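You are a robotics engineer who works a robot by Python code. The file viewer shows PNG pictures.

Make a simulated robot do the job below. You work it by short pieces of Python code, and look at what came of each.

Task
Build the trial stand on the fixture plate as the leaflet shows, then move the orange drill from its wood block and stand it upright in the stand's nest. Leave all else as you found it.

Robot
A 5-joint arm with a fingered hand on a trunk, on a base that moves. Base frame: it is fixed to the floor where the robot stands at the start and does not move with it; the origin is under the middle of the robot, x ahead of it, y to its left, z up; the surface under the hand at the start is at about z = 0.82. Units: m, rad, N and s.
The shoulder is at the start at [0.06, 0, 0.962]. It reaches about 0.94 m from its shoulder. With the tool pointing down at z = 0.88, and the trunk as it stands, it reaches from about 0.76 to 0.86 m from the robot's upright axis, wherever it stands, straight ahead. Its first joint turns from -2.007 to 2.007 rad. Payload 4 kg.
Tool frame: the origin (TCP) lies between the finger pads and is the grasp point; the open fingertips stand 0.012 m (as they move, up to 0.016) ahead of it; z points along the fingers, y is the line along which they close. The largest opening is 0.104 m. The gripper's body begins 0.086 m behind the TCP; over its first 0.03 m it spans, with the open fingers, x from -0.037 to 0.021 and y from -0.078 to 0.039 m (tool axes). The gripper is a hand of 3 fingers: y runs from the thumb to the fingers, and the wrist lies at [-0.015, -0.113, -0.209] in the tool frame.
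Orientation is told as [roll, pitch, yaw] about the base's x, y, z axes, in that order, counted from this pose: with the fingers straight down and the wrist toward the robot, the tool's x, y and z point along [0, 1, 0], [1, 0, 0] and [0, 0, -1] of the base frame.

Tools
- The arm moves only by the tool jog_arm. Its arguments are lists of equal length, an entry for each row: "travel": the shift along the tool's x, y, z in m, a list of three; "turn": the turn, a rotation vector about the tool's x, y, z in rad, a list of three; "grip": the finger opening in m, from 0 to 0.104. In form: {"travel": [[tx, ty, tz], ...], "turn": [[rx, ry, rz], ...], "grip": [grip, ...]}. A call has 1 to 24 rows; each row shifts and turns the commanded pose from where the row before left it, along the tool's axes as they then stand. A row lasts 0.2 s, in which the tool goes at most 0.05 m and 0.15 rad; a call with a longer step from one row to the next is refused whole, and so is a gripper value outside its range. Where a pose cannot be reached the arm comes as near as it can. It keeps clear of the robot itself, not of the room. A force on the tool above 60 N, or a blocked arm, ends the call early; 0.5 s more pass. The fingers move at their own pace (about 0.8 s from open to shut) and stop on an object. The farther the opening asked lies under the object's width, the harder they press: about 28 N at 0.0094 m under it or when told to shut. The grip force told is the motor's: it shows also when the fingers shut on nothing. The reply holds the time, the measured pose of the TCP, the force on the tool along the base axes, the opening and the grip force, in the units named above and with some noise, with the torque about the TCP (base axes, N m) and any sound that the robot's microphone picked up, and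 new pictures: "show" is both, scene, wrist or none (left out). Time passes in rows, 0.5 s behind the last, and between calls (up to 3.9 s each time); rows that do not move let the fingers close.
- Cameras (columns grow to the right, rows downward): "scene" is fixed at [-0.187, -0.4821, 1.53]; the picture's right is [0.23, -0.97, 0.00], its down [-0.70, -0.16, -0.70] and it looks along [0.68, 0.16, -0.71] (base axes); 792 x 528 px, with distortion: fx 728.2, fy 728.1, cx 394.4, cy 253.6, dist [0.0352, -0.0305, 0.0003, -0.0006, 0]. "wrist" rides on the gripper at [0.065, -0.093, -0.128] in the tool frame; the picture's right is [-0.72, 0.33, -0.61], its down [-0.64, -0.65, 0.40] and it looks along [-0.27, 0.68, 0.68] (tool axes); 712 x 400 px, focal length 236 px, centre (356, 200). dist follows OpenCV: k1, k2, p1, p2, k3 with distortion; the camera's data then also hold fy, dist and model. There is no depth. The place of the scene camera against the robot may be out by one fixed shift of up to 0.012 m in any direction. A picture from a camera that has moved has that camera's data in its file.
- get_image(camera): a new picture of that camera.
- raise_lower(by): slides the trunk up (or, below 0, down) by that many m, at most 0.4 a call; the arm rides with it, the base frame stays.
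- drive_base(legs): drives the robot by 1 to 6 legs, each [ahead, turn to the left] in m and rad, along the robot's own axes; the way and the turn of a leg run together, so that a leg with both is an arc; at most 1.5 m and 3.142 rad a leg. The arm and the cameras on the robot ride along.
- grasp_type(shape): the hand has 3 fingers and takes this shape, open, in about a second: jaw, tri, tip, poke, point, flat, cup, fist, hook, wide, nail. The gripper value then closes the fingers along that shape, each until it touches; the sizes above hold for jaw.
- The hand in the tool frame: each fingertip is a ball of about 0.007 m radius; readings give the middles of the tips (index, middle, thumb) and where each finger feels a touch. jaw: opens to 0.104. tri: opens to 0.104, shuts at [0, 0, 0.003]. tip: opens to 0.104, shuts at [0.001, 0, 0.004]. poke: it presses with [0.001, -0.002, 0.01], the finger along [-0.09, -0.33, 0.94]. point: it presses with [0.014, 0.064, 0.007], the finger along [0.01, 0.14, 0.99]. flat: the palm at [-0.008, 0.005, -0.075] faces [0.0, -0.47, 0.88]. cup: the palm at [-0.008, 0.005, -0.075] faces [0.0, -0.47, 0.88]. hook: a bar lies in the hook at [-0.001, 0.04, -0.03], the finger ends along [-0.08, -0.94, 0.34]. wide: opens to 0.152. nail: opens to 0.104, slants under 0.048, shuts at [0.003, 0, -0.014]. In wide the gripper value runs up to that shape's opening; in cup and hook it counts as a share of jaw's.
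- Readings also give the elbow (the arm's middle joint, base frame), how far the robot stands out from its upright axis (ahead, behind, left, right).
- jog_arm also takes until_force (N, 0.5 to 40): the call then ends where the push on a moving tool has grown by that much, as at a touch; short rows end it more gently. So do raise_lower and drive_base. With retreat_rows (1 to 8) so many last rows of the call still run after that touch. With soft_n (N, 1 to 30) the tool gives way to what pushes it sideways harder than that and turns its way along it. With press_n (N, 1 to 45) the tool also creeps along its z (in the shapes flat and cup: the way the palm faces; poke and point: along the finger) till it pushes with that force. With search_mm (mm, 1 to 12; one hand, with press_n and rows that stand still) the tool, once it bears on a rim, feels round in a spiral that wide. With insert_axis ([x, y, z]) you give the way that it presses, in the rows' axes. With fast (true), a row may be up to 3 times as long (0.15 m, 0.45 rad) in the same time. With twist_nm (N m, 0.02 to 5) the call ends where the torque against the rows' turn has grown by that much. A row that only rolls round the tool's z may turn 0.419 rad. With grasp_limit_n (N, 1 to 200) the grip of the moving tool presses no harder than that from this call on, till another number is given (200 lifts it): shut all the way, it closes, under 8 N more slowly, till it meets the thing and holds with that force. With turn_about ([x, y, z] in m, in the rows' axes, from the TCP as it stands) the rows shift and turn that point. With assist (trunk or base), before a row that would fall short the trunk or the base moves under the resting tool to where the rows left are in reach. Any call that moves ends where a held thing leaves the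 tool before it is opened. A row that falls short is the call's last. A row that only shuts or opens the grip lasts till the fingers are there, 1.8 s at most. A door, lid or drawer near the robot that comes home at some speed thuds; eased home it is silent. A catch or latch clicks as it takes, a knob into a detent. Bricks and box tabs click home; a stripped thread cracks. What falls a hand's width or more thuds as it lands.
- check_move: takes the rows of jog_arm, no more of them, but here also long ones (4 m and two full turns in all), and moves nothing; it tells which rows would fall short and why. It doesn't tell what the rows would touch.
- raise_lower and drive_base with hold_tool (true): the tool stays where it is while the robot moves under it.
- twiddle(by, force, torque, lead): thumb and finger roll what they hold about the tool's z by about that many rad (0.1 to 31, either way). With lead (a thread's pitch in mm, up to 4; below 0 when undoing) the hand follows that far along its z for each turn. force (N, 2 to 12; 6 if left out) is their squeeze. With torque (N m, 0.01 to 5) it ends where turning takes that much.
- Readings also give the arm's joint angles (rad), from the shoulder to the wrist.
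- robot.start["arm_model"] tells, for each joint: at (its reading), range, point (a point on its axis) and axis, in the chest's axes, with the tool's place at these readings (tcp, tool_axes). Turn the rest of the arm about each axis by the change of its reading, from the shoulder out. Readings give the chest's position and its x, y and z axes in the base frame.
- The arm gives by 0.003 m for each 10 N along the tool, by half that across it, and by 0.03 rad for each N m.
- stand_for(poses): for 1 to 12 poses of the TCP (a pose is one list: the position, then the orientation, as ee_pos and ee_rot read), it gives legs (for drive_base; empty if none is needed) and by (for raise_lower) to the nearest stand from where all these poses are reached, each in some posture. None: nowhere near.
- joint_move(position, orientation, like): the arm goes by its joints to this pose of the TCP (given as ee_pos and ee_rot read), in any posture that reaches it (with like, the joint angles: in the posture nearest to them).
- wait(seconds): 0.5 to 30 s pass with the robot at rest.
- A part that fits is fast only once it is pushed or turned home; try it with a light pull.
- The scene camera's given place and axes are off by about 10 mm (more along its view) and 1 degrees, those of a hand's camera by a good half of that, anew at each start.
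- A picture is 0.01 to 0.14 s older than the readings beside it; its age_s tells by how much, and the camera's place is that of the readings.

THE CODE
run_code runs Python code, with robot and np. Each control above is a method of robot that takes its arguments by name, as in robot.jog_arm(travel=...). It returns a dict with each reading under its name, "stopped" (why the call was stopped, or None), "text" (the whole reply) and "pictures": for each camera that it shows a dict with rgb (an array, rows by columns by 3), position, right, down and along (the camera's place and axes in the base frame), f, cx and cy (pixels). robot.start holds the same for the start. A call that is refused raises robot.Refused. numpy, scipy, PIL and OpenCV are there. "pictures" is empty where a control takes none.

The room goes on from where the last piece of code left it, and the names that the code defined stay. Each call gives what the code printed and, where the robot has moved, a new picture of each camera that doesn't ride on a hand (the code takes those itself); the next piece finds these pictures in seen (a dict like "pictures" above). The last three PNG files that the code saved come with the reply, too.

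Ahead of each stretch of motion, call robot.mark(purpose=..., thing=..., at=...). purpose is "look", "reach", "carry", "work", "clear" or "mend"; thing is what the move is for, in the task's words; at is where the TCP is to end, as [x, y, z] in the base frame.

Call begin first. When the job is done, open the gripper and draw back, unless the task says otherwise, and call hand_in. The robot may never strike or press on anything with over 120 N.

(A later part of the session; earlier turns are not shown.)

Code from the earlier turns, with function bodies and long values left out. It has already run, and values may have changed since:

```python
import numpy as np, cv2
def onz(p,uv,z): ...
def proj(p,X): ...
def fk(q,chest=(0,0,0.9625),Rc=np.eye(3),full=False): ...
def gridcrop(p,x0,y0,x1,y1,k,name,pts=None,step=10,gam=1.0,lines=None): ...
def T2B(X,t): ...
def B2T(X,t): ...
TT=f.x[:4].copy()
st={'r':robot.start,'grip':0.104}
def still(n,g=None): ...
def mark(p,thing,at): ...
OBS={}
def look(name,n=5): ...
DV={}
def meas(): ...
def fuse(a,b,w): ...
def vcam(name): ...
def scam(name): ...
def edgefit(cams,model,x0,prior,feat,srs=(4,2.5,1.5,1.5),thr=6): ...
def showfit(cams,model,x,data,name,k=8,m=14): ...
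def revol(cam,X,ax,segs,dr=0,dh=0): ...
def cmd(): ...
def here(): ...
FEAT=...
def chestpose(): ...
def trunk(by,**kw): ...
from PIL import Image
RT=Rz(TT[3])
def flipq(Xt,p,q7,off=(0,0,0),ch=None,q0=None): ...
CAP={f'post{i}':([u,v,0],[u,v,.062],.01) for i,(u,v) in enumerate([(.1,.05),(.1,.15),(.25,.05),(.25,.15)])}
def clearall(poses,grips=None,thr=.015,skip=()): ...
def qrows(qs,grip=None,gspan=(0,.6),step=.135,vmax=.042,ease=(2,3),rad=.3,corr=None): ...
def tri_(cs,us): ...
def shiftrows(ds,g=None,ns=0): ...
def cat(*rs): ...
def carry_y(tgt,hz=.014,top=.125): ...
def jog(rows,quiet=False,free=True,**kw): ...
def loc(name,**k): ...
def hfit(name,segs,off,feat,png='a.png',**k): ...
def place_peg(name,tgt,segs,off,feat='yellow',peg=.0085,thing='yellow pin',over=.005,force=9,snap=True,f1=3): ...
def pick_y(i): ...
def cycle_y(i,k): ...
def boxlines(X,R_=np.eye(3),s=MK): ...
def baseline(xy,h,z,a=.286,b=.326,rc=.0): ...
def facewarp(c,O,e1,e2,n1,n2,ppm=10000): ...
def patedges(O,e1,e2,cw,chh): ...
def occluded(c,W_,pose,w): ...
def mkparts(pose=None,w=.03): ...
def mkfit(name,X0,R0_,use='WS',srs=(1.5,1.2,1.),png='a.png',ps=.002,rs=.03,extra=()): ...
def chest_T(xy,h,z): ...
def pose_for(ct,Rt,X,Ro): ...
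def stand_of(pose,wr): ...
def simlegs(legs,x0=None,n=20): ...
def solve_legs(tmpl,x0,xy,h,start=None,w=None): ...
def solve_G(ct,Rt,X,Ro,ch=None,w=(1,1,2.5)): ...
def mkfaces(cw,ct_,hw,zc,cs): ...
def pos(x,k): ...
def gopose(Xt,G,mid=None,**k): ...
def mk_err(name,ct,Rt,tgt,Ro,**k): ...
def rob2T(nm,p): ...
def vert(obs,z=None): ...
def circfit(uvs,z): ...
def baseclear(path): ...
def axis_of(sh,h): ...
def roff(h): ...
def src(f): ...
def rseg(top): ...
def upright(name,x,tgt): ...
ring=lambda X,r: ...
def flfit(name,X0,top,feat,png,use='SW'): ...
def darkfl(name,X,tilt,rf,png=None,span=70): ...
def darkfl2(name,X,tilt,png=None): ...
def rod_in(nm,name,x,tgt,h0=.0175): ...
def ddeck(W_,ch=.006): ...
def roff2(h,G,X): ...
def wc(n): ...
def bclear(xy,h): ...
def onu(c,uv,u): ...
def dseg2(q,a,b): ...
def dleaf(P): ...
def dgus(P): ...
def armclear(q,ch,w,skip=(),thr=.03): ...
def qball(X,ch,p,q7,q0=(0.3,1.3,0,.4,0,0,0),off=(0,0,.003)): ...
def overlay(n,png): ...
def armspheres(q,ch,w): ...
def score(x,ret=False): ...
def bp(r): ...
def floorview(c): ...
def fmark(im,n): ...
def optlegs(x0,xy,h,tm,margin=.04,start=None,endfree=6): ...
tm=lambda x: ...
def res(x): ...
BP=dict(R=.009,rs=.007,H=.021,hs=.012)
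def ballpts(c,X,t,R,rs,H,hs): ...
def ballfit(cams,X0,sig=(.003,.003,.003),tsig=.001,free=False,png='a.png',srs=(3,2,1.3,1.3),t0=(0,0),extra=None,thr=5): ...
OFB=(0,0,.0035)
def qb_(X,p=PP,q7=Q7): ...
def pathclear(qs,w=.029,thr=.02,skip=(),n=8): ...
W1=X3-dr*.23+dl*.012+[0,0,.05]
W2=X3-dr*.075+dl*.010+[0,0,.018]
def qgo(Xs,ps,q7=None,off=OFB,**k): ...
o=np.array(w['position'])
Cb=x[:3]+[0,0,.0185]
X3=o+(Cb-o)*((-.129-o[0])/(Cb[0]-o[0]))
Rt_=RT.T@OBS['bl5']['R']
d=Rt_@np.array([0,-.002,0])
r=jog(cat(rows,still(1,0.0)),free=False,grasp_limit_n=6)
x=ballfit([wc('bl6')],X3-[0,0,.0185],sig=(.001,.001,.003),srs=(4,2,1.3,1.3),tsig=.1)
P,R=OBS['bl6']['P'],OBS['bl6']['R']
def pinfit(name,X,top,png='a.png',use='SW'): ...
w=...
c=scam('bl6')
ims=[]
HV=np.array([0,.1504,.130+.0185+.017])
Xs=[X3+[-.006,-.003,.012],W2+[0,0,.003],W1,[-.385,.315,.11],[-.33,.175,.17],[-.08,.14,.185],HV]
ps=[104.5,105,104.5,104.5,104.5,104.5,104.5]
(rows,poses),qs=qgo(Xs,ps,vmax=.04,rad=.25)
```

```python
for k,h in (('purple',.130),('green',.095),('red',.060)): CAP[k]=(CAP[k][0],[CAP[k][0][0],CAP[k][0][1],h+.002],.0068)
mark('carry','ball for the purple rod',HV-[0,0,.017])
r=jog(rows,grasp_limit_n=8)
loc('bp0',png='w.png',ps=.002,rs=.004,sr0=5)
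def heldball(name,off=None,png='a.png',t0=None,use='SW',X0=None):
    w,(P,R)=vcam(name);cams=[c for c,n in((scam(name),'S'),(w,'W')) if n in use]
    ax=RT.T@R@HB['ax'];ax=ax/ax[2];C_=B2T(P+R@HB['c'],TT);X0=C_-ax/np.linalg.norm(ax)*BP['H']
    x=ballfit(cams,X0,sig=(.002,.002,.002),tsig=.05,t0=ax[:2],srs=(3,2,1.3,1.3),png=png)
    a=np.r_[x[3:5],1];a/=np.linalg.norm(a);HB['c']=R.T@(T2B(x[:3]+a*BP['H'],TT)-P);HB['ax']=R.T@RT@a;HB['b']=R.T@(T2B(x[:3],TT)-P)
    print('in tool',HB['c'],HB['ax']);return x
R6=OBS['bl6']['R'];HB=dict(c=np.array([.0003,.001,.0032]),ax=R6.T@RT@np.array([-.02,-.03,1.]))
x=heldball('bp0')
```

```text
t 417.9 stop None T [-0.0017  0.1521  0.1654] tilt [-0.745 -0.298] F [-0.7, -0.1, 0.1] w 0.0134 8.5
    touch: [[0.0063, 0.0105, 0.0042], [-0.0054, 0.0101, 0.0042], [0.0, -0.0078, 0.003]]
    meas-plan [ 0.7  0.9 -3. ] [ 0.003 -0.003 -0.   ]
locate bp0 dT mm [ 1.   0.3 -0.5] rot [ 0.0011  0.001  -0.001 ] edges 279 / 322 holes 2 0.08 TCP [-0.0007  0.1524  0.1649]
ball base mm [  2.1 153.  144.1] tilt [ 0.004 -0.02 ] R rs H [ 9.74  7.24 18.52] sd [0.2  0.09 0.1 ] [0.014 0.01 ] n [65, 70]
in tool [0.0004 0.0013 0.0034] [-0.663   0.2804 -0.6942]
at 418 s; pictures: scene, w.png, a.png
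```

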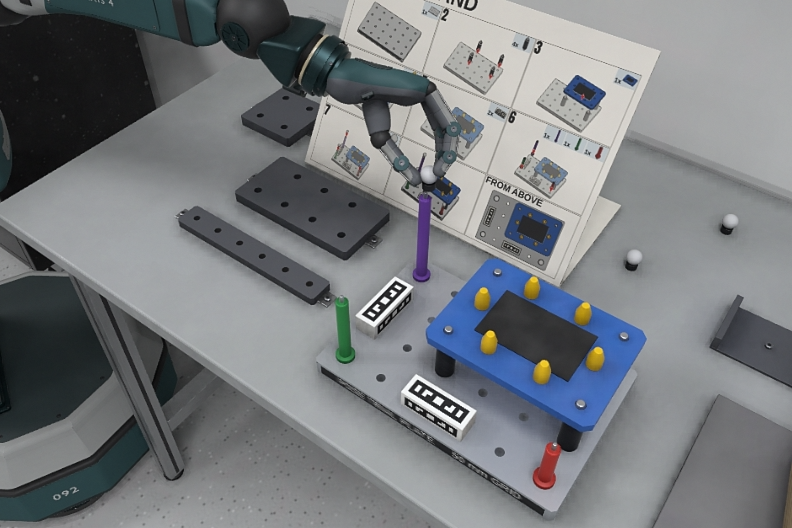

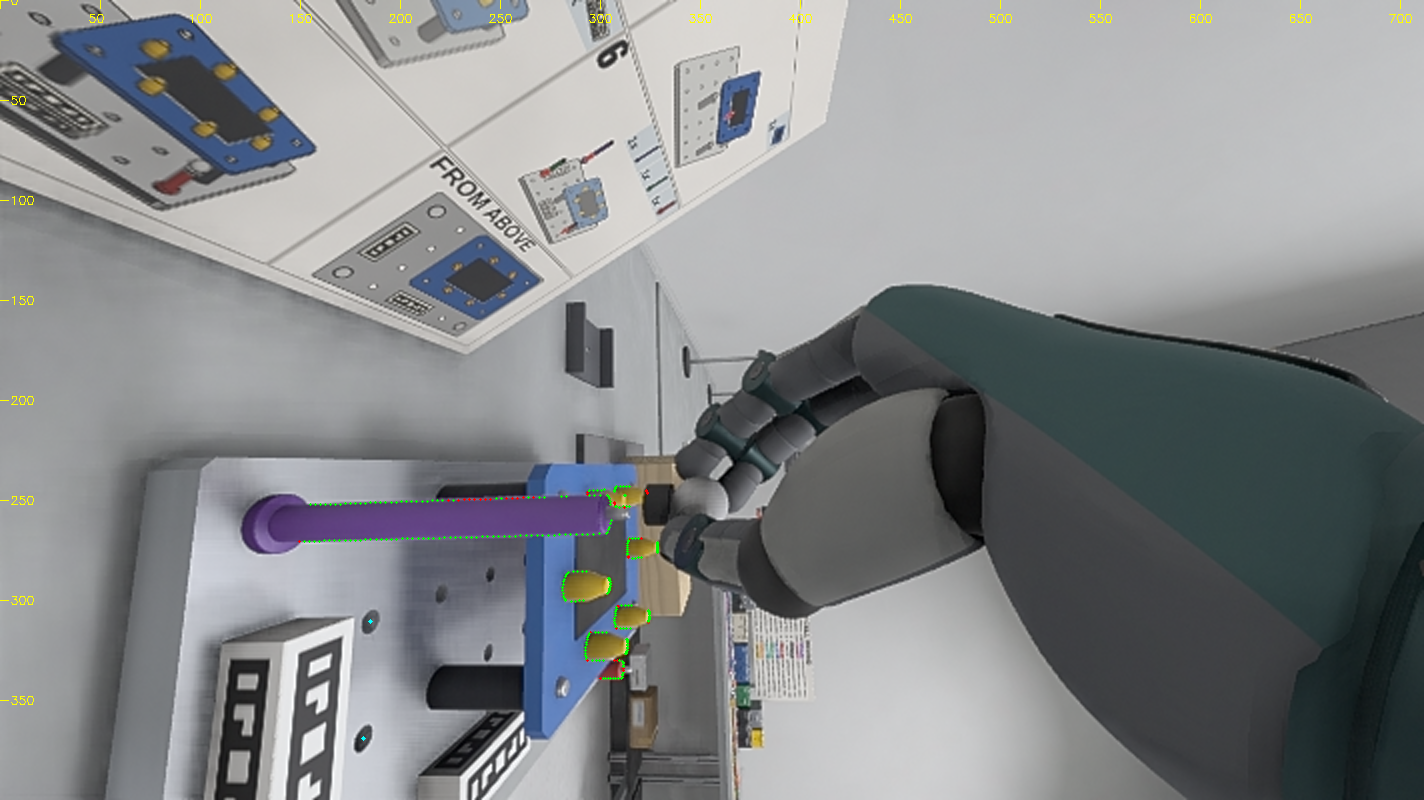

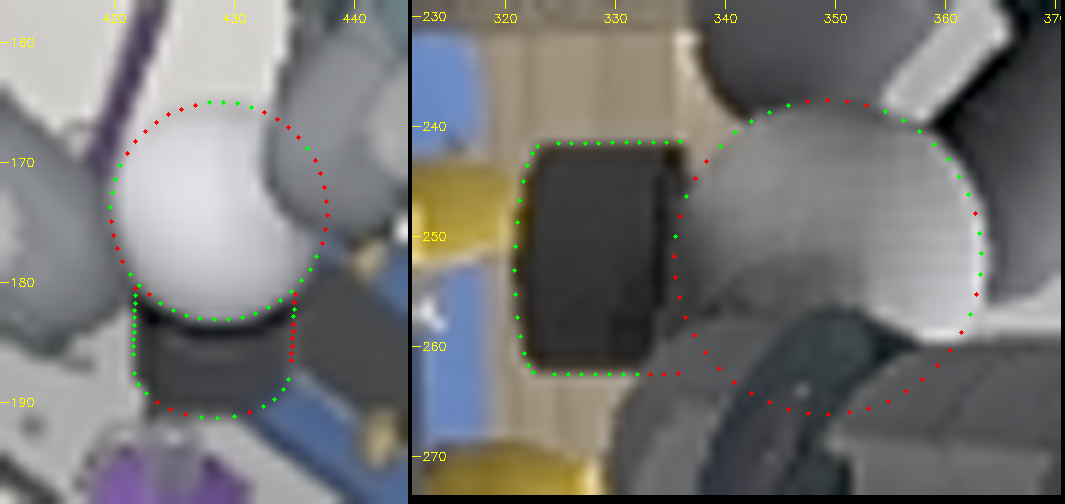

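```python
RH={'purple':.130,'green':.095,'red':.060};RXY={'purple':[0,.1504],'green':[.0002,.0001],'red':[.2498,-.0002]}
def pinpos(name,k,png='b.png',use='SW'):
    w,(P,R)=vcam(name);X0=np.r_[RXY[k],.0005];h=RH[k]
    cams=[c for c,n in((scam(name),'S'),(w,'W')) if n in use]
    model=lambda c,x:revol(c,[x[0],x[1],h],[x[2],x[3],1],[(.0066,-min(.05,h-.01),-.002,False,False)],x[4])
    x0=np.r_[X0[:2],0,0,0]
    x,data,sd=edgefit(cams,model,x0,lambda x:(x-x0)/np.array([.002,.002,.01,.01,.0003]),FEAT[k],srs=(2.5,1.5,1.5))
    if png: showfit(cams,model,x,data,png)
    p=np.array([x[0]+x[2]*.008,x[1]+x[3]*.008,h+.008]);print(k,'pin top mm',(p*1000).round(1),'tilt',x[2:4].round(3),'sd',(sd[:2]*1000).round(2));return p
pin=pinpos('bp0','purple')
```

```text
purple pin top mm [  0.1 150.4 138. ] tilt [ 0.004 -0.004] sd [0.2  0.11]
at 418 s; pictures: b.png
```

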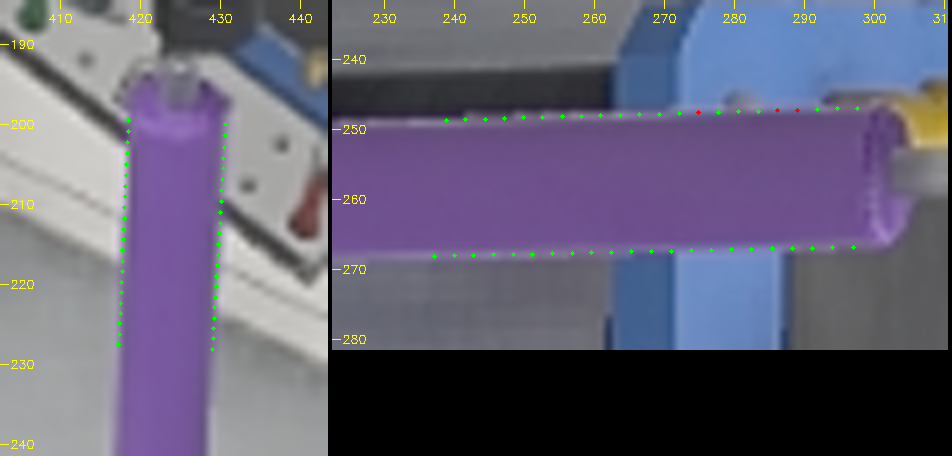

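```python
d=pin-x[:3];print(d)
r=jog(shiftrows([[d[0]*.6,d[1]*.6,-.001],[d[0],d[1],d[2]+.003]]))
loc('bp1');x=heldball('bp1');pin=pinpos('bp1','purple');print('to go',((pin-x[:3])*1000).round(1))
```

```text
[-0.002  -0.0027 -0.0061]
t 418.8 stop None T [-0.0036  0.1491  0.163 ] tilt [-0.747 -0.298] F [0.8, 0.3, -0.4] w 0.0134 8.0
    touch: [[0.0063, 0.0097, 0.0039], [-0.0054, 0.0106, 0.0037], [0.0002, -0.0076, 0.0029]]
    meas-plan [-1.1 -0.8  1.5] [ 0.001  0.004 -0.   ]
locate bp1 dT mm [0.8 0.1 0.4] rot [-0.      0.0016 -0.0012] edges 278 / 315 holes 2 0.08 TCP [-0.0028  0.1492  0.1634]
ball base mm [  0.2 149.7 142.6] tilt [-0.002 -0.02 ] R rs H [ 9.82  7.23 18.52] sd [0.19 0.09 0.08] [0.013 0.009] n [70, 71]
in tool [0.0003 0.0013 0.0035] [-0.6628  0.2768 -0.6958]
purple pin top mm [  0.1 150.4 138. ] tilt [ 0.003 -0.003] sd [0.2  0.11]
to go [-0.2  0.7 -4.6]
at 419 s; pictures: scene, a.png, b.png
```

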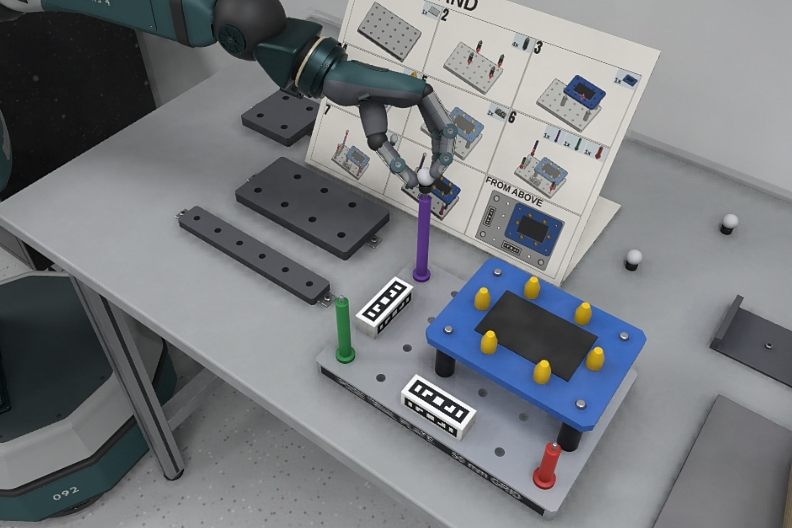

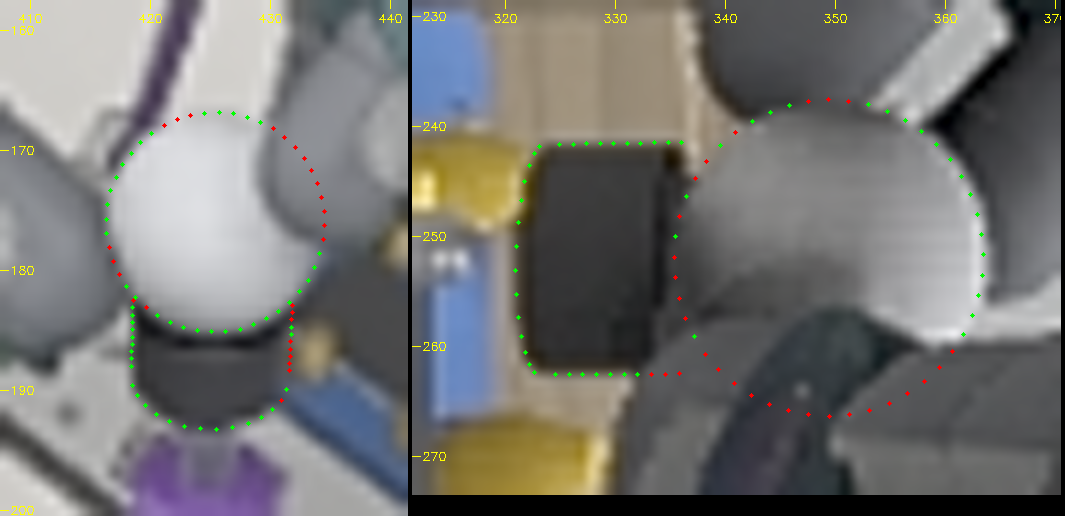

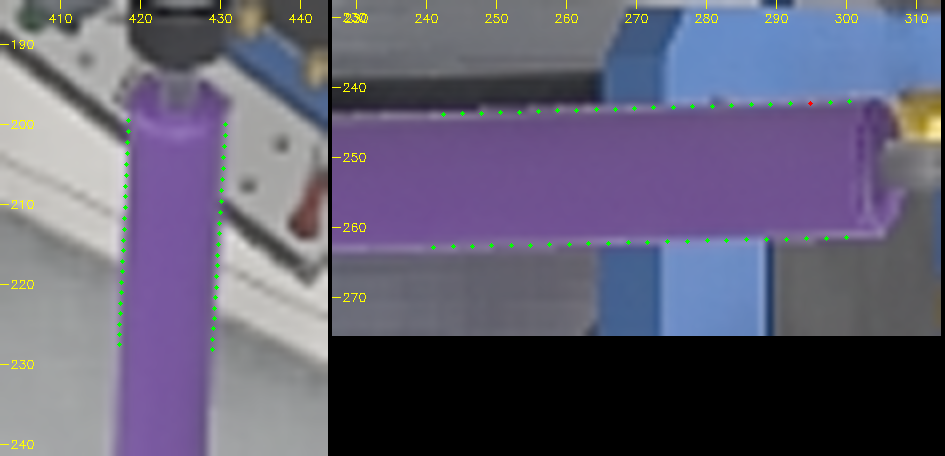

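```python
d=pin-x[:3];mark('work','ball on the purple rod',here()+[d[0],d[1],d[2]-.008])
r=jog(shiftrows([[d[0],d[1],z] for z in (-.001,-.003,-.005,-.007,-.0095,-.012,-.0145)]),free=False,until_force=3)
print([l for l in r['text'].split('\n') if 'heard' in l])
loc('bp2',apply=False);x=heldball('bp2');pin=pinpos('bp2','purple');print('to go',((pin-x[:3])*1000).round(1))
```

```text
t 420.7 stop None T [-0.0041  0.1487  0.1505] tilt [-0.749 -0.299] F [-1.6, -0.7, 2.6] w 0.0135 8.0
    touch: [[0.0063, 0.0102, 0.004], [-0.0062, 0.0095, 0.004], [-0.0001, -0.0085, 0.0026]]
    heard: snap
    meas-plan [-1.1 -1.2  1.6] [-0.002  0.003 -0.   ]
['heard: snap']
locate bp2 dT mm [0.9 1.6 0.4] rot [ 0.0015  0.0027 -0.0032] edges 243 / 281 holes 2 0.08 TCP [-0.0031  0.1503  0.1509]
ball base mm [ -0.5 150.4 129.4] tilt [-0.012 -0.003] R rs H [ 9.53  7.34 18.52] sd [0.19 0.11 0.1 ] [0.015 0.012] n [70, 59]
in tool [0.0009 0.0007 0.0037] [-0.649   0.2821 -0.7066]
purple pin top mm [ -0.3 150.1 138. ] tilt [ 0.001 -0.006] sd [0.19 0.11]
to go [ 0.1 -0.3  8.6]
at 421 s; pictures: scene, a.png, b.png
```

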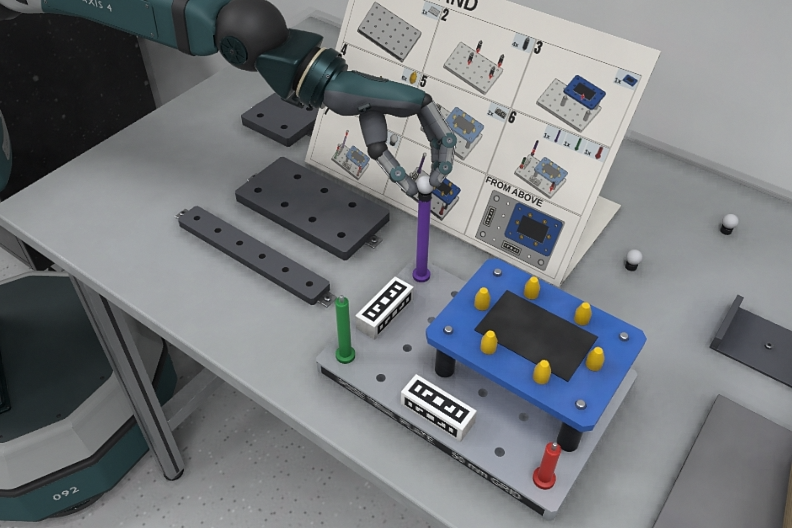

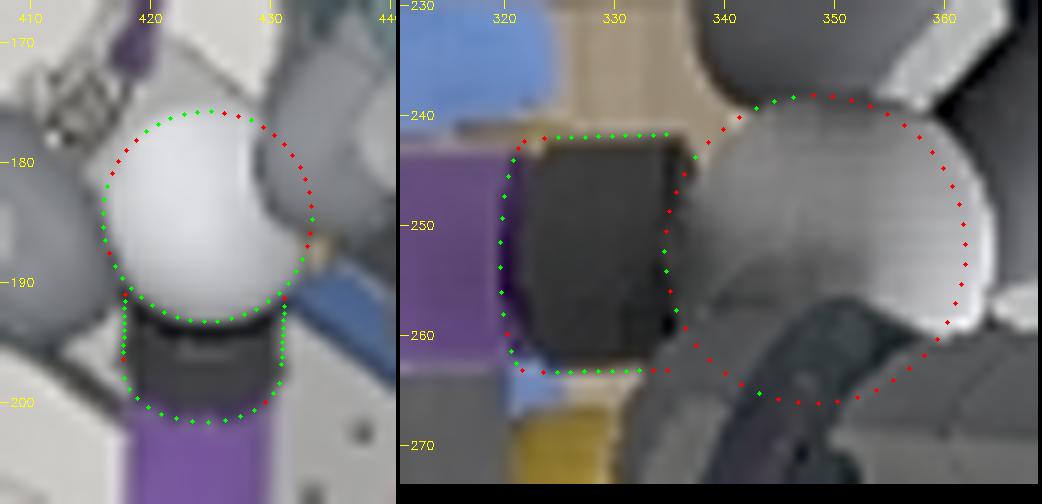

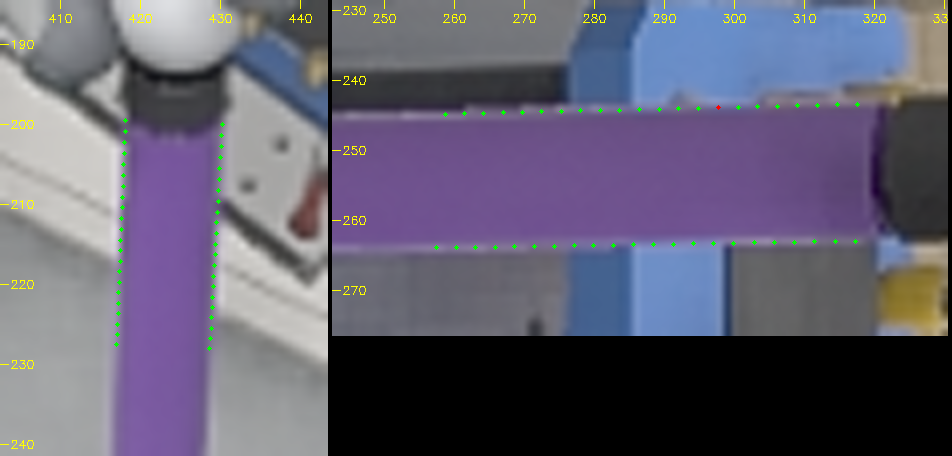

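```python
CAP['purple']=([0,.15,0],[0,.15,.131],.0068);CAP['pball']=([0,.1504,.135],[0,.1504,.1485],.0097)
B1=np.array([.199,.342,-.0035]);B2=np.array([.2753,.481,-.0035]);TG=np.array([.0002,.0001,.1135]);TR=np.array([.2498,-.0002,.0785])
SC=np.array(scam('bp2')['position'])
def visible(q,ch,X,w=.015):
    d=X-SC;L=np.linalg.norm(d);d/=L;m=9
    for k,(W_,r) in armspheres(q,ch,w).items():
        if k in 'imt': continue
        t=np.clip((W_-SC)@d,0,L);m=min(m,(np.linalg.norm(W_-SC-t[:,None]*d,axis=1)-r).min())
    return m
def ikfast(X,ch,p,q7):
    best=None
    for q0 in ((0,.6,0,1.5,0,0,0),):
        sh=B2T(ch[0]+.06*ch[1][:,0],TT);f=RT.T@ch[1][:,0];h=np.arctan2(-f[0],f[1]);al=np.arctan2(-(X[0]-sh[0]),X[1]-sh[1])
        q,e=flipq(X,p,q7,off=OFB,ch=ch,q0=(h-al,.6,0,1.5,0,0,0))
    ok=e<1e-4 and .45<q[3]<2.48 and -.25<q[1] and abs(q[5])<1.9 and abs(q[0])<1.85
    return q,ok
import time;t0=time.time();out=[]
for su,sv in ((-.05,-.25),(0,-.22),(0,-.27),(.05,-.24),(.05,-.3),(.1,-.25),(.1,-.32)):
  for zc in (.12,.2,.3,.42):
    ch=chest_T(axis_of((su,sv),-55),-55,zc);res_={}
    for bn,B_ in (('1',B1),('2',B2)):
      for tn,T_ in (('g',TG),('r',TR)):
        for p in sorted(range(50,100,6),key=lambda p:abs(p-74)):
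            qa,oa=ikfast(B_,ch,p,0)
            if not oa: continue
            qb,ob=ikfast(T_,ch,p,0)
            if not ob: continue
            ca=armclear(qa,ch,.029,skip=('ball'+bn,'table'),thr=.04);cb=armclear(qb,ch,.029,skip=('green','red','deck'),thr=.04)
            res_[bn+tn]=(p,min(list(ca.values())+[40]),min(list(cb.values())+[40]),round(visible(qa,ch,B_)*1000),round(visible(qb,ch,T_-[0,0,.018])*1000));break
    if ('1g' in res_ and '2r' in res_) or ('1r' in res_ and '2g' in res_): print(su,sv,zc,res_)
print(time.time()-t0)
```

```text
20.585888624191284
at 421 s; pictures: none, as the robot has not moved
```

```python
def reach_ok(X,sh,p):
    pr=np.radians(p-74);wh=.113*np.cos(pr)+.2125*np.sin(pr);wz=.2125*np.cos(pr)-.113*np.sin(pr)
    dh=np.linalg.norm(X[:2]-sh[:2])-wh;dz=X[2]+wz-sh[2];L=np.hypot(dh,dz)
    if not .29<L<.678 or dh<0: return False
    q1=np.arctan2(dh,dz)-np.arccos((.341**2+L*L-.357**2)/(2*.341*L))-.18
    return q1>-.25
for zc in (.1,.2,.3,.4,.5):
  print('zc',zc)
  for sv in (-.2,-.25,-.3,-.35,-.4):
    row=[]
    for su in np.arange(-.2,.51,.05):
        sh=np.array([su,sv,zc]);r_={}
        for bn,B_ in (('1',B1),('2',B2)):
          for tn,T_ in (('g',TG),('r',TR)):
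            r_[bn+tn]=min([abs(p-74) for p in range(44,106,3) if reach_ok(B_,sh,p) and reach_ok(T_,sh,p)]+[99])
        a_,b_=max(r_['1g'],r_['2r']),max(r_['1r'],r_['2g']);row.append('  . ' if min(a_,b_)==99 else '%2d%s '%(min(a_,b_),'a' if a_<b_ else 'b'))
    print('%5.2f'%sv,''.join(row))
print('      '+''.join('%4d'%round(u*100) for u in np.arange(-.2,.51,.05)))
```

```text
zc 0.1
-0.20   .   .   .   .   .   .   .   .   .   .   .   .   .   . 27b 
-0.25   .   .   .   .   .   .   .   .   .   .   .   .   . 27b 18b 
-0.30   .   .   .   .   .   .   .   .   .   .   .   . 24b 18b  9b 
-0.35   .   .   .   .   .   .   .   .   .   .   .   . 18b 21b 24b 
-0.40   .   .   .   .   .   .   .   .   .   . 30b   .   .   .   . 
zc 0.2
-0.20   .   .   .   .   .   .   .   .   .   .   .   .   . 24b 18b 
-0.25   .   .   .   .   .   .   .   .   .   .   . 27b 24b 18b  9b 
-0.30   .   .   .   .   .   .   .   .   . 21b 21b 18b 12b  9b  9b 
-0.35   .   .   .   .   .   .   .   .   . 12b 12b 15b 15b 18b 24b 
-0.40   .   .   .   .   .   .   .   .   .   .   .   .   .   .   . 
zc 0.3
-0.20   .   .   .   .   .   .   .   .   .   .   .   .   . 30b 21b 
-0.25   .   .   .   .   .   .   .   .   .   .   .   . 30b 21b 15b 
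-0.30   .   .   .   .   .   .   .   .   .   . 27b 24b 18b 12b  9b 
-0.35   .   .   .   .   .   .   .   .   .   .   . 18b 21b 24b   . 
-0.40   .   .   .   .   .   .   .   .   .   .   .   .   .   .   . 
zc 0.4
-0.20   .   .   .   .   .   .   .   .   .   .   .   .   . 27b 18b 
-0.25   .   .   .   .   .   .   .   .   .   .   .   . 27b 18b  9b 
-0.30   .   .   .   .   .   .   .   .   .   . 24b 21b 15b 15b 21b 
-0.35   .   .   .   .   .   .   .   .   .   .   .   .   .   .   . 
-0.40   .   .   .   .   .   .   .   .   .   .   .   .   .   .   . 
zc 0.5
-0.20   .   .   .   .   .   .   . 30a 30a   . 30b 30b 24b 15b  0b 
-0.25   .   .   .   .   . 27a 24a 27a 30a 24b 21b 18b 12b 12b 21b 
-0.30   .   .   .   .   .   .   .   .   .   .   .   .   .   .   . 
-0.35   .   .   .   .   .   .   .   .   .   .   .   .   .   .   . 
-0.40   .   .   .   .   .   .   .   .   .   .   .   .   .   .   . 
       -20 -15 -10  -5   0   5  10  15  20  25  30  35  40  45  50
at 421 s; pictures: none, as the robot has not moved
```

```python
for nm,B_,T_ in (('1g',B1,TG),('2r',B2,TR),('1r',B1,TR)):
 for zc in (.1,.2,.3,.45):
  print(nm,'zc',zc)
  for sv in (-.2,-.25,-.3,-.35,-.4):
    row=[]
    for su in np.arange(-.35,.31,.05):
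        sh=np.array([su,sv,zc]);c=[p-74 for p in range(44,106,3) if reach_ok(B_,sh,p) and reach_ok(T_,sh,p)]
        row.append('   .' if not c else '%4d'%min(c,key=abs))
    if set(row)!={'   .'}: print('%5.2f'%sv,''.join(row))
print('      '+''.join('%4d'%round(u*100) for u in np.arange(-.35,.31,.05)))
```

```text
1g zc 0.1
-0.20    .   .   .   .   .   .   .   .   .   .   .   . -30 -21
-0.25    .   .   .   .   .   .   .   .   .   .   . -30 -21 -12
-0.30    .   .   .   .   .   .   .   .   . -30 -27 -21 -12  -3
-0.35    .   .   .   .   .   .   .   .   . -18 -15  -9   0   0
-0.40    .   .   .   .   .   .   .   .   .  -6  -3   0   0   0
1g zc 0.2
-0.20    0  -6 -21   .   .   .   .   .   .   .   . -30 -21  -6
-0.25    6   0  -9   .   .   .   .   .   .   . -27 -21  -9   0
-0.30   18   9   0  -6 -15   . -24 -24 -24 -21 -15  -6   0   0
-0.35    .   .  12   3   0  -6  -9 -12  -9  -6   0   0   0   0
-0.40    .   .   .   .   9   3   0   0   0   0   0   0   0   0
1g zc 0.3
-0.20    0 -12 -21   .   .   .   .   .   .   .   . -30 -21 -12
-0.25    .  -3   .   .   .   .   .   .   .   . -27 -21 -12  -3
-0.30    .   .   .   .   .   . -24 -27 -24 -21 -18 -12  -3   0
-0.35    .   .   .   .   .   . -12 -15 -12 -12  -6   0   0   0
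-0.40    .   .   .   .   .   .   0  -3   0   0   0   0   0   0
1g zc 0.45
-0.20   12   .   .   .   .   .   .   .   .   .   . -27 -18  -6
-0.25    .   .   .   .   .   .   .   .   . -30 -24 -18  -9   0
-0.30    .   .   .   .   .   .   .   . -21 -18 -15  -6   0   0
-0.35    .   .   .   .   .   .   .   .  -9  -6   0   0   0   0
-0.40    .   .   .   .   .   .   .   9   6   3   0   0   0   3
2r zc 0.1
-0.20    .   .  24  15   6   .   .   .   .   .   .   .   .   .
-0.25    .   .   .  27  18   .   .   .   .   .   .   .   .   .
2r zc 0.2
-0.20    .   .  24  12   6   0  -9   .   .   .   .   .   .   .
-0.25    .   .   .  27  18   9   .   .   .   .   .   .   .   .
2r zc 0.3
-0.20    .   .   .  18   6   .   .   .   .   .   .   .   .   .
-0.25    .   .   .   .  24   .   .   .   .   .   .   .   .   .
2r zc 0.45
-0.20    .   .   .   .   .  15   .   .   .   .   .   .   .   .
1r zc 0.1
-0.20    0   0   0   0   0  -6 -18 -27   .   .   .   .   .   .
-0.25    9   0   0   0   0   0  -9 -18 -27   .   .   .   .   .
-0.30   18   9   3   0   0   0   0  -9 -18 -24 -30 -30   . -30
-0.35    .  21  12   6   0   0   0   0  -6 -12 -18 -18   . -18
-0.40    .   .  27  18  12   6   3   0   0   0  -3  -6  -6  -6
1r zc 0.2
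-0.20    0   0   0   0   0   0  -9 -18 -24   .   .   .   .   .
-0.25    6   0   0   0   0   0   0  -9 -18 -24 -27   .   .   .
-0.30   18   9   0   0   0   0   0   0  -9 -12 -18 -21 -21 -21
-0.35    .  21  12   3   0   0   0   0   0  -3  -6  -9  -9  -9
-0.40    .   .  27  18   9   3   0   0   0   0   0   0   0   0
1r zc 0.3
-0.20    0   0   0   0   0  -3 -12 -21 -30   .   .   .   .   .
-0.25    9   0   0   0   0   0  -6 -15 -21 -30   .   .   .   .
-0.30   24   9   0   0   0   0   0  -6 -12 -18 -24 -27 -27 -27
-0.35    .  27  15   6   0   0   0   0  -3  -6 -12 -15 -15 -15
-0.40    .   .   .  21  12   6   0   0   0   0   0   0  -3   0
1r zc 0.45
-0.20   12   0   0   0   0   0   0 -15 -24   .   .   .   .   .
-0.25    .  12   0   0   0   0   0  -3 -15 -21 -27 -30   . -30
-0.30    .   .  18   6   0   0   0   0   0  -9 -15 -18 -18 -18
-0.35    .   .   .   .  12   3   0   0   0   0   0  -3  -3  -3
-0.40    .   .   .   .   .   .  15   9   6   3   0   0   0   3
       -35 -30 -25 -20 -15 -10  -5   0   5  10  15  20  25  30
at 421 s; pictures: none, as the robot has not moved
```

```python
for su,sv,zc in ((-.13,-.37,.2),(-.1,-.39,.2),(-.15,-.35,.2),(-.05,-.38,.22)):
    ch=chest_T(axis_of((su,sv),-40),-40,zc)
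    for p,q7 in ((74,0),(77,0),(80,0),(77,.25),(77,-.25)):
        qa,oa=ikfast(B1,ch,p,q7);qb,ob=ikfast(TG,ch,p,q7)
        print(su,sv,zc,p,q7,oa,ob,qa[[1,3]].round(2),qb[[1,3]].round(2),armclear(qa,ch,.029,skip=('ball1','table'),thr=.035),armclear(qb,ch,.029,skip=('green',),thr=.035),round(visible(qa,ch,B1)*1000),round(visible(qb,ch,TG-[0,0,.018])*1000))
for su,sv in ((-.02,-.225),(-.05,-.225),(0.0,-.24)):
  for p in (77,83):
    ch=chest_T(axis_of((su,sv),-40),-40,.2);qa,oa=ikfast(B2,ch,p,0);print(su,sv,p,oa,qa[[1,3]].round(2),armclear(qa,ch,.029,skip=('ball2','table'),thr=.035),round(visible(qa,ch,B2)*1000))
    for zc in (.42,.5,.56):
        ch=chest_T(axis_of((su,sv),-40),-40,zc);qb,ob=ikfast(TR,ch,p,0);print('    ',zc,ob,qb[[1,3,5]].round(2),armclear(qb,ch,.029,skip=('red',),thr=.035),round(visible(qb,ch,TR-[0,0,.018])*1000))
```

```text
-0.13 -0.37 0.2 74 0 True True [1.16 0.77] [-0.13  2.45] {'c-leaf': 17.1, 't-leaf': 20.6, 'c-gus': 26.6, 'p1-leaf': 27.2, 'h-leaf': 30.7} {} 30 47
-0.13 -0.37 0.2 77 0 True False [1.12 0.88] [-0.14  2.49] {'t-leaf': 19.2, 'c-leaf': 20.0, 'p1-leaf': 25.7, 'c-gus': 28.1, 'h-leaf': 32.1} {} 26 45
-0.13 -0.37 0.2 80 0 True False [1.08 0.97] [-0.16  2.53] {'t-leaf': 18.0, 'c-leaf': 22.5, 'p1-leaf': 24.2, 'c-gus': 29.6, 'h-leaf': 33.7} {} 22 43
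-0.13 -0.37 0.2 77 0.25 True False [1.1  0.91] [-0.15  2.51] {'c-leaf': 15.5, 't-leaf': 23.3, 'c-gus': 27.5} {} 17 33
-0.13 -0.37 0.2 77 -0.25 True False [1.12 0.86] [-0.14  2.48] {'t-leaf': 13.7, 'p1-leaf': 14.7, 'h-leaf': 24.8, 'c-leaf': 26.5, 'p2-leaf': 33.0, 'c-gus': 33.1} {} 34 56
-0.1 -0.39 0.2 74 0 True True [1.2 0.7] [-0.1   2.42] {'c-leaf': 21.2, 't-leaf': 22.3, 'p1-leaf': 28.4, 'c-gus': 31.5, 'h-leaf': 32.8} {} 29 45
-0.1 -0.39 0.2 77 0 True True [1.15 0.82] [-0.11  2.46] {'t-leaf': 21.2, 'c-leaf': 24.2, 'p1-leaf': 27.1, 'c-gus': 33.2, 'h-leaf': 34.4} {} 24 44
-0.1 -0.39 0.2 80 0 True False [1.11 0.92] [-0.13  2.5 ] {'t-leaf': 20.2, 'p1-leaf': 25.7, 'c-leaf': 26.9, 'c-gus': 34.7} {} 20 43
-0.1 -0.39 0.2 77 0.25 True True [1.13 0.86] [-0.12  2.48] {'c-leaf': 19.4, 't-leaf': 25.1, 'c-gus': 32.1} {} 15 33
-0.1 -0.39 0.2 77 -0.25 True True [1.15 0.8 ] [-0.11  2.45] {'t-leaf': 15.7, 'p1-leaf': 15.8, 'h-leaf': 27.1, 'c-leaf': 30.9, 'p2-leaf': 34.4} {} 32 52
-0.15 -0.35 0.2 74 0 True False [1.12 0.86] [-0.16  2.48] {'c-leaf': 13.9, 't-leaf': 19.3, 'c-gus': 22.9, 'p1-leaf': 26.3, 'h-leaf': 29.0} {} 32 47
-0.15 -0.35 0.2 77 0 True False [1.08 0.96] [-0.18  2.52] {'c-leaf': 16.7, 't-leaf': 17.8, 'c-gus': 24.3, 'p1-leaf': 24.5, 'h-leaf': 30.4} {} 28 45
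-0.15 -0.35 0.2 80 0 True False [1.05 1.04] [-0.2   2.56] {'t-leaf': 16.4, 'c-leaf': 19.2, 'p1-leaf': 23.1, 'c-gus': 25.7, 'h-leaf': 31.9} {} 24 44
-0.15 -0.35 0.2 77 0.25 True False [1.07 0.99] [-0.19  2.54] {'c-leaf': 12.4, 't-leaf': 21.9, 'c-gus': 24.0, 'p1-leaf': 34.7} {} 19 32
-0.15 -0.35 0.2 77 -0.25 True False [1.08 0.94] [-0.18  2.51] {'t-leaf': 12.2, 'p1-leaf': 13.7, 'h-leaf': 23.1, 'c-leaf': 23.1, 'c-gus': 29.2, 'p2-leaf': 31.9} {} 36 56
-0.05 -0.38 0.22 74 0 True False [1.1  0.96] [-0.1  2.5] {'t-leaf': 24.5, 'c-leaf': 26.0, 'p1-leaf': 29.9} {} 27 39
-0.05 -0.38 0.22 77 0 True False [1.07 1.04] [-0.12  2.54] {'t-leaf': 23.6, 'p1-leaf': 28.6, 'c-leaf': 29.2} {} 22 37
-0.05 -0.38 0.22 80 0 True False [1.04 1.11] [-0.13  2.58] {'t-leaf': 22.8, 'p1-leaf': 27.5, 'c-leaf': 32.0} {} 17 36
-0.05 -0.38 0.22 77 0.25 True False [1.06 1.07] [-0.12  2.56] {'c-leaf': 24.0, 't-leaf': 27.3} {} 13 30
-0.05 -0.38 0.22 77 -0.25 True False [1.07 1.03] [-0.12  2.53] {'p1-leaf': 17.2, 't-leaf': 18.1, 'h-leaf': 29.9} {} 29 45
-0.02 -0.225 77 True [1.04 1.03] {} 31
     0.42 False [ 0.76  2.58 -0.9 ] {'i-deck': 4.9, 'm-deck': 17.2, 'i-post2': 19.9} 29
     0.5 True [ 1.07  2.43 -1.06] {'i-deck': 4.9, 'm-deck': 17.2, 'i-post2': 19.9} 29
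     0.56 True [ 1.27  2.29 -1.11] {'i-deck': 4.9, 'm-deck': 17.2, 'i-post2': 19.9} 29
-0.02 -0.225 83 True [0.99 1.17] {'c-leaf': 30.8} 20
     0.42 False [ 0.83  2.61 -1.11] {'i-deck': 6.0, 'm-deck': 18.4, 'i-post2': 21.0} 26
     0.5 True [ 1.14  2.44 -1.25] {'i-deck': 6.0, 'm-deck': 18.4, 'i-post2': 21.0} 26
     0.56 True [ 1.34  2.29 -1.29] {'i-deck': 6.0, 'm-deck': 18.4, 'i-post2': 21.0} 26
-0.05 -0.225 77 True [1.09 0.94] {} 32
     0.42 False [ 0.76  2.52 -0.83] {'i-deck': 5.4, 'm-deck': 18.4, 'i-post2': 20.7, 't-deck': 34.6} 29
     0.5 True [ 1.05  2.37 -0.98] {'i-deck': 5.4, 'm-deck': 18.4, 'i-post2': 20.7, 't-deck': 34.6} 29
     0.56 True [ 1.25  2.23 -1.04] {'i-deck': 5.4, 'm-deck': 18.4, 'i-post2': 20.7, 't-deck': 34.6} 29
-0.05 -0.225 83 True [1.03 1.09] {'c-leaf': 33.2} 22
     0.42 False [ 0.82  2.55 -1.03] {'i-deck': 6.5, 'm-deck': 19.5, 'i-post2': 21.8, 't-deck': 34.3} 27
     0.5 True [ 1.12  2.39 -1.17] {'i-deck': 6.5, 'm-deck': 19.5, 'i-post2': 21.8, 't-deck': 34.3} 27
     0.56 True [ 1.31  2.24 -1.22] {'i-deck': 6.5, 'm-deck': 19.5, 'i-post2': 21.8, 't-deck': 34.3} 27
0.0 -0.24 77 True [1.06 0.98] {} 30
     0.42 False [ 0.76  2.6  -0.92] {'i-deck': 4.2, 'm-deck': 15.5, 'i-post2': 18.9, 'm-post2': 33.9} 28
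     0.5 True [ 1.07  2.44 -1.07] {'i-deck': 4.2, 'm-deck': 15.5, 'i-post2': 18.9, 'm-post2': 33.9} 28
     0.56 True [ 1.28  2.3  -1.13] {'i-deck': 4.2, 'm-deck': 15.5, 'i-post2': 18.9, 'm-post2': 33.9} 28
0.0 -0.24 83 True [1.01 1.13] {'c-leaf': 28.9} 18
     0.42 False [ 0.84  2.62 -1.12] {'i-deck': 5.4, 'm-deck': 16.9, 'i-post2': 20.1, 'm-post2': 34.7} 25
     0.5 True [ 1.15  2.45 -1.26] {'i-deck': 5.4, 'm-deck': 16.9, 'i-post2': 20.1, 'm-post2': 34.7} 25
     0.56 True [ 1.35  2.3  -1.31] {'i-deck': 5.4, 'm-deck': 16.9, 'i-post2': 20.1, 'm-post2': 34.7} 25
at 421 s; pictures: none, as the robot has not moved
```

```python
ch=chestpose();Rt_=RT.T@cmd()[1];zt=Rt_[:,2];Cb=B2T(cmd()[0]+cmd()[1]@np.array(OFB),TT);print(Cb,zt)
mark('clear','ball on the purple rod',Cb-zt*.05)
r=jog(still(1,.03),free=False);st['cmd']=fuse(cmd(),meas(),.4)
Cb=B2T(cmd()[0]+cmd()[1]@np.array(OFB),TT)
(rows,poses),qs=qgo([Cb-zt*.035,Cb+[-.12,-.02,.05]],[104.5,100])
qc=np.array([-.05,-.14,0,2.0,0,0,0]);qc[5]=np.pi-np.radians(75-37)-qc[1]-qc[3]
qm=np.array([.7,-.02,0,1.9,0,0,-.4]);qm[5]=np.pi-np.radians(86-37)-qm[1]-qm[3]
q0=np.array(st['r']['joint angles']);Pq,Rq=fk(q0,*ch);dP=cmd()[0]-Pq;dR=cmd()[1]@Rq.T
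rows,poses=qrows(qs+[qm,qc],corr=lambda pr:(pr[0]+dP,dR@pr[1]),rad=.3)
print(len(poses),pathclear([q0]+qs+[qm,qc],thr=.03));print(np.array([B2T(p,TT) for p,_ in poses]))
```

```text
[-0.0007  0.1489  0.1464] [ 0.6528 -0.2844 -0.7021]
t 421.8 stop None T [-0.0037  0.1486  0.1487] tilt [-0.746 -0.296] F [0.6, 1.2, 0.6] w 0.0289 0.2
    mean force: [0.1, 0.03, 1.2]
    meas-plan [-0.7 -1.3 -0.1] [0.002 0.001 0.   ]
20 {'i-pball': (2.4, np.float64(0.0)), 'm-pball': (2.4, np.float64(0.0)), 't-pball': (6.4, np.float64(0.0)), 't-purple': (10.6, np.float64(0.0)), 'i-purple': (10.8, np.float64(0.0)), 'm-purple': (17.5, np.float64(0.0))}
[[-0.015   0.1526  0.1605]
 [-0.0451  0.1513  0.1802]
 [-0.0832  0.1419  0.1922]
 [-0.124   0.1422  0.1947]
 [-0.1638  0.1512  0.1908]
 [-0.2022  0.164   0.1834]
 [-0.2405  0.1758  0.1745]
 [-0.2786  0.1877  0.1649]
 [-0.3141  0.2067  0.1568]
 [-0.3474  0.23    0.1506]
 [-0.3792  0.2556  0.1461]
 [-0.4105  0.2821  0.143 ]
 [-0.4421  0.3083  0.1412]
 [-0.4754  0.3323  0.1395]
 [-0.5107  0.3534  0.138 ]
 [-0.5476  0.3714  0.1364]
 [-0.5859  0.3861  0.1349]
 [-0.6217  0.3965  0.1335]
 [-0.6453  0.4017  0.1327]
 [-0.6559  0.4037  0.1323]]
at 422 s; pictures: scene
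```

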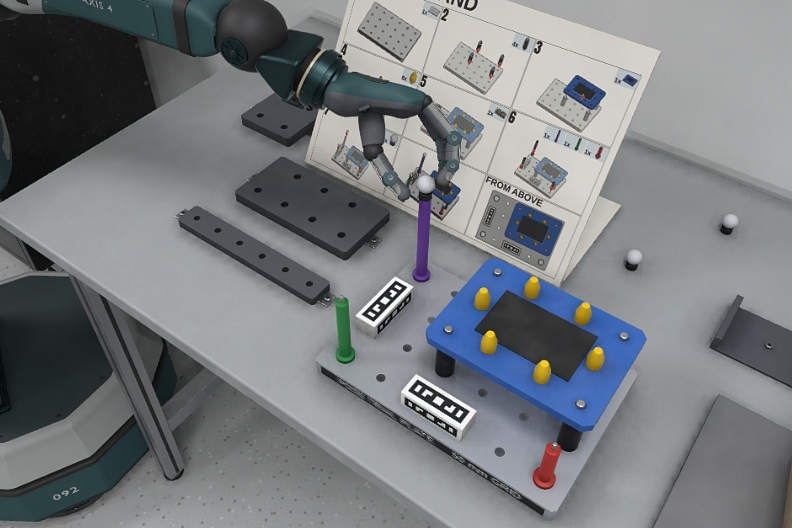

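```python
r=jog(rows)
mark('reach','second ball',B1)
r=trunk(.14)
tm=lambda x:[[-.16,0],[.08,x[0]],[x[1],.45],[x[2],x[3]]]
legs=solve_legs(tm,np.array([-1.6,.55,.25,1.15]),np.array([-.134,-.44]),-25);print(np.round(legs,3).tolist(),baseclear(simlegs(legs)))
q0=np.array(st['r']['joint angles']);cz=B2T(chestpose()[0],TT)[2]
for xy,h in simlegs(legs,n=4):
    c_=chest_T(xy,h,cz);print(xy.round(3),round(h,1),baseclear([(xy,h)]),B2T(fk(q0,*c_)[0],TT),armclear(q0,c_,.03,thr=.08))
```

```text
t 426.3 stop None T [-0.6559  0.4034  0.1329] tilt [ 0.001 -0.018] F [0.5, -0.3, 0.7] w 0.0289 0.1
    meas-plan [ 0.1 -0.4  0.9] [ 0.001 -0.002 -0.005]
t 428.6 stop None T [-0.6559  0.4036  0.2727] tilt [ 0.003 -0.018] F [-0.1, 0.3, -0.1] w 0.0289 0.1
[[-0.16, 0.0], [0.08, -1.738], [0.71, 0.45], [0.079, 1.304]] {'leg': 0.0, 'cab': 0.028, 'bin': 0.052, 'leg2': 0.685}
[-0.865 -0.113] -25.9 {'leg': 0.045, 'cab': 0.028, 'bin': 0.08, 'leg2': 1.285} [-0.6735  0.368   0.2739] {}
[-0.882 -0.149] -25.9 {'leg': 0.072, 'cab': 0.047, 'bin': 0.115, 'leg2': 1.306} [-0.691   0.332   0.2739] {}
[-0.9   -0.185] -25.9 {'leg': 0.101, 'cab': 0.083, 'bin': 0.15, 'leg2': 1.328} [-0.7084  0.296   0.2739] {}
[-0.917 -0.221] -25.9 {'leg': 0.132, 'cab': 0.122, 'bin': 0.185, 'leg2': 1.352} [-0.7259  0.2601  0.2739] {}
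[-0.905 -0.205] -50.8 {'leg': 0.114, 'cab': 0.083, 'bin': 0.17, 'leg2': 1.376} [-0.5288  0.1506  0.2739] {}
[-0.887 -0.196] -75.7 {'leg': 0.094, 'cab': 0.084, 'bin': 0.111, 'leg2': 1.357} [-0.396  -0.0317  0.2739] {}
[-0.867 -0.196] -100.6 {'leg': 0.076, 'cab': 0.137, 'bin': 0.11, 'leg2': 1.337} [-0.3523 -0.253   0.2739] {}
[-0.848 -0.204] -125.5 {'leg': 0.037, 'cab': 0.155, 'bin': 0.171, 'leg2': 1.319} [-0.4057 -0.4721  0.2739] {}
[-0.698 -0.298] -119.1 {'leg': 0.0, 'cab': 0.327, 'bin': 0.294, 'leg2': 1.184} [-0.2284 -0.5154  0.2739] {}
[-0.539 -0.376] -112.6 {'leg': 0.004, 'cab': 0.498, 'bin': 0.424, 'leg2': 1.045} [-0.0474 -0.5385  0.2739] {}
[-0.371 -0.434] -106.2 {'leg': 0.133, 'cab': 0.666, 'bin': 0.558, 'leg2': 0.903} [ 0.1351 -0.5412  0.2739] {}
[-0.199 -0.474] -99.7 {'leg': 0.245, 'cab': 0.831, 'bin': 0.693, 'leg2': 0.758} [ 0.3168 -0.5234  0.2739] {}
[-0.179 -0.474] -81.0 {'leg': 0.218, 'cab': 0.847, 'bin': 0.668, 'leg2': 0.74} [ 0.3252 -0.3558  0.2739] {}
[-0.16  -0.468] -62.4 {'leg': 0.216, 'cab': 0.821, 'bin': 0.661, 'leg2': 0.72} [ 0.2794 -0.1945  0.2739] {}
[-0.144 -0.456] -43.7 {'leg': 0.223, 'cab': 0.816, 'bin': 0.674, 'leg2': 0.701} [ 0.1845 -0.0562  0.2739] {}
[-0.133 -0.44 ] -25.0 {'leg': 0.211, 'cab': 0.827, 'bin': 0.659, 'leg2': 0.684} [0.0502 0.0443 0.2739] {}
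at 429 s; pictures: scene
```

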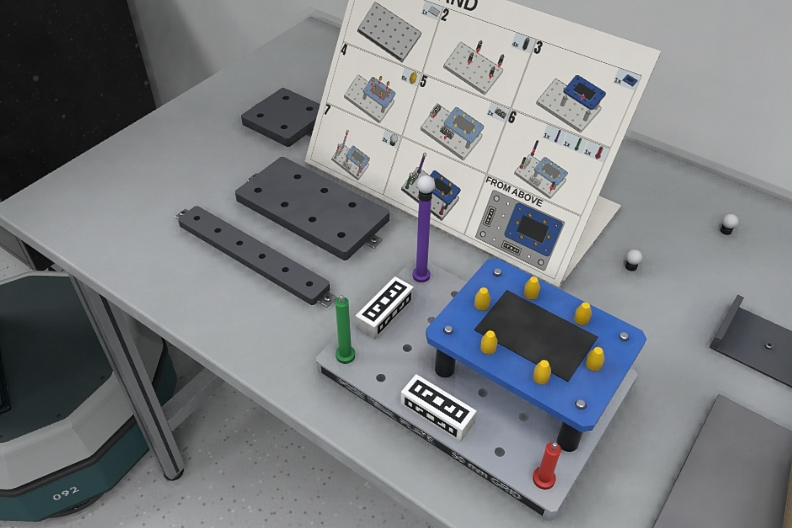

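```python
for t2 in (.7,.9,1.0):
    tm=lambda x:[[-.18,0],[.03,x[0]],[x[1],t2],[x[2],x[3]]]
    legs=solve_legs(tm,np.array([-1.9,.7,.15,1.15]),np.array([-.134,-.44]),-25);print(np.round(legs,3).tolist(),baseclear(simlegs(legs)[22:]),np.min([p[0] for p in simlegs(legs)],0))
tm=lambda x:[[-.18,0],[.03,x[0]],[x[1],.9],[x[2],x[3]]]
legs=solve_legs(tm,np.array([-1.9,.7,.15,1.15]),np.array([-.134,-.44]),-25)
for xy,h in simlegs(legs,n=4):
    c_=chest_T(xy,h,cz);print(xy.round(3),round(h,1),baseclear([(xy,h)]),B2T(fk(q0,*c_)[0],TT),armclear(q0,c_,.03,thr=.08))
```

```text
[[-0.18, 0.0], [0.03, -1.873], [0.718, 0.7], [0.148, 1.19]] {'leg': 0.054, 'cab': 0.084, 'bin': 0.142, 'leg2': 0.685} [-0.9259 -0.5119]
[[-0.18, 0.0], [0.03, -1.977], [0.733, 0.9], [0.147, 1.094]] {'leg': 0.07, 'cab': 0.084, 'bin': 0.143, 'leg2': 0.685} [-0.9259 -0.5183]
[[-0.18, 0.0], [0.03, -2.029], [0.741, 1.0], [0.147, 1.046]] {'leg': 0.074, 'cab': 0.084, 'bin': 0.143, 'leg2': 0.685} [-0.9259 -0.5235]
[-0.867 -0.118] -25.9 {'leg': 0.048, 'cab': 0.028, 'bin': 0.085, 'leg2': 1.287} [-0.6756  0.3635  0.2739] {}
[-0.887 -0.158] -25.9 {'leg': 0.079, 'cab': 0.056, 'bin': 0.123, 'leg2': 1.312} [-0.6953  0.323   0.2739] {}
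[-0.906 -0.199] -25.9 {'leg': 0.113, 'cab': 0.097, 'bin': 0.163, 'leg2': 1.337} [-0.715   0.2825  0.2739] {}
[-0.926 -0.239] -25.9 {'leg': 0.148, 'cab': 0.139, 'bin': 0.204, 'leg2': 1.364} [-0.7347  0.2421  0.2739] {}
[-0.921 -0.233] -54.3 {'leg': 0.141, 'cab': 0.097, 'bin': 0.189, 'leg2': 1.395} [-0.5244  0.0995  0.2739] {}
[-0.914 -0.231] -82.6 {'leg': 0.134, 'cab': 0.098, 'bin': 0.151, 'leg2': 1.388} [-0.407  -0.1258  0.2739] {}
[-0.907 -0.231] -110.9 {'leg': 0.128, 'cab': 0.142, 'bin': 0.146, 'leg2': 1.38} [-0.4105 -0.3798  0.2739] {}
[-0.9   -0.236] -139.2 {'leg': 0.078, 'cab': 0.149, 'bin': 0.2, 'leg2': 1.34} [-0.5342 -0.6017  0.2739] {}
[-0.766 -0.36 ] -126.3 {'leg': 0.07, 'cab': 0.329, 'bin': 0.337, 'leg2': 1.248} [-0.3274 -0.6351  0.2739] {}
[-0.607 -0.451] -113.4 {'leg': 0.084, 'cab': 0.501, 'bin': 0.468, 'leg2': 1.132} [-0.1183 -0.6216  0.2739] {}
[-0.432 -0.505] -100.6 {'leg': 0.135, 'cab': 0.663, 'bin': 0.57, 'leg2': 0.985} [ 0.0825 -0.5618  0.2739] {}
[-0.249 -0.518] -87.7 {'leg': 0.213, 'cab': 0.813, 'bin': 0.664, 'leg2': 0.823} [ 0.2648 -0.4587  0.2739] {}
[-0.213 -0.512] -72.0 {'leg': 0.218, 'cab': 0.816, 'bin': 0.66, 'leg2': 0.787} [ 0.2659 -0.3155  0.2739] {}
[-0.18  -0.496] -56.3 {'leg': 0.236, 'cab': 0.808, 'bin': 0.678, 'leg2': 0.75} [ 0.2283 -0.1773  0.2739] {}
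[-0.152 -0.471] -40.7 {'leg': 0.223, 'cab': 0.82, 'bin': 0.674, 'leg2': 0.715} [ 0.1548 -0.0545  0.2739] {}
[-0.133 -0.44 ] -25.0 {'leg': 0.211, 'cab': 0.828, 'bin': 0.659, 'leg2': 0.684} [0.0508 0.044  0.2739] {}
at 429 s; pictures: none, as the robot has not moved
```

```python
print(tri_([wc('b4'),wc('b8'),wc('a2')],[(660,88),(608,72),(1354-712,893-800)]))
print(onz(wc('b8'),np.array([[608,72.],[711,120]]),-.022))
Image.fromarray(np.hstack([gridcrop(wc('b8'),560,20,712,200,4,None,step=20),gridcrop(wc('a2'),560,20,712,200,4,None,step=20)])).save('a.png')
```

```text
(array([ 1.2619, -1.0497, -0.05  ]), np.float64(5.422744825238027))
[[ 1.2148 -1.0052 -0.022 ]
 [ 0.6791 -1.0296 -0.022 ]]
at 429 s; pictures: a.png
```

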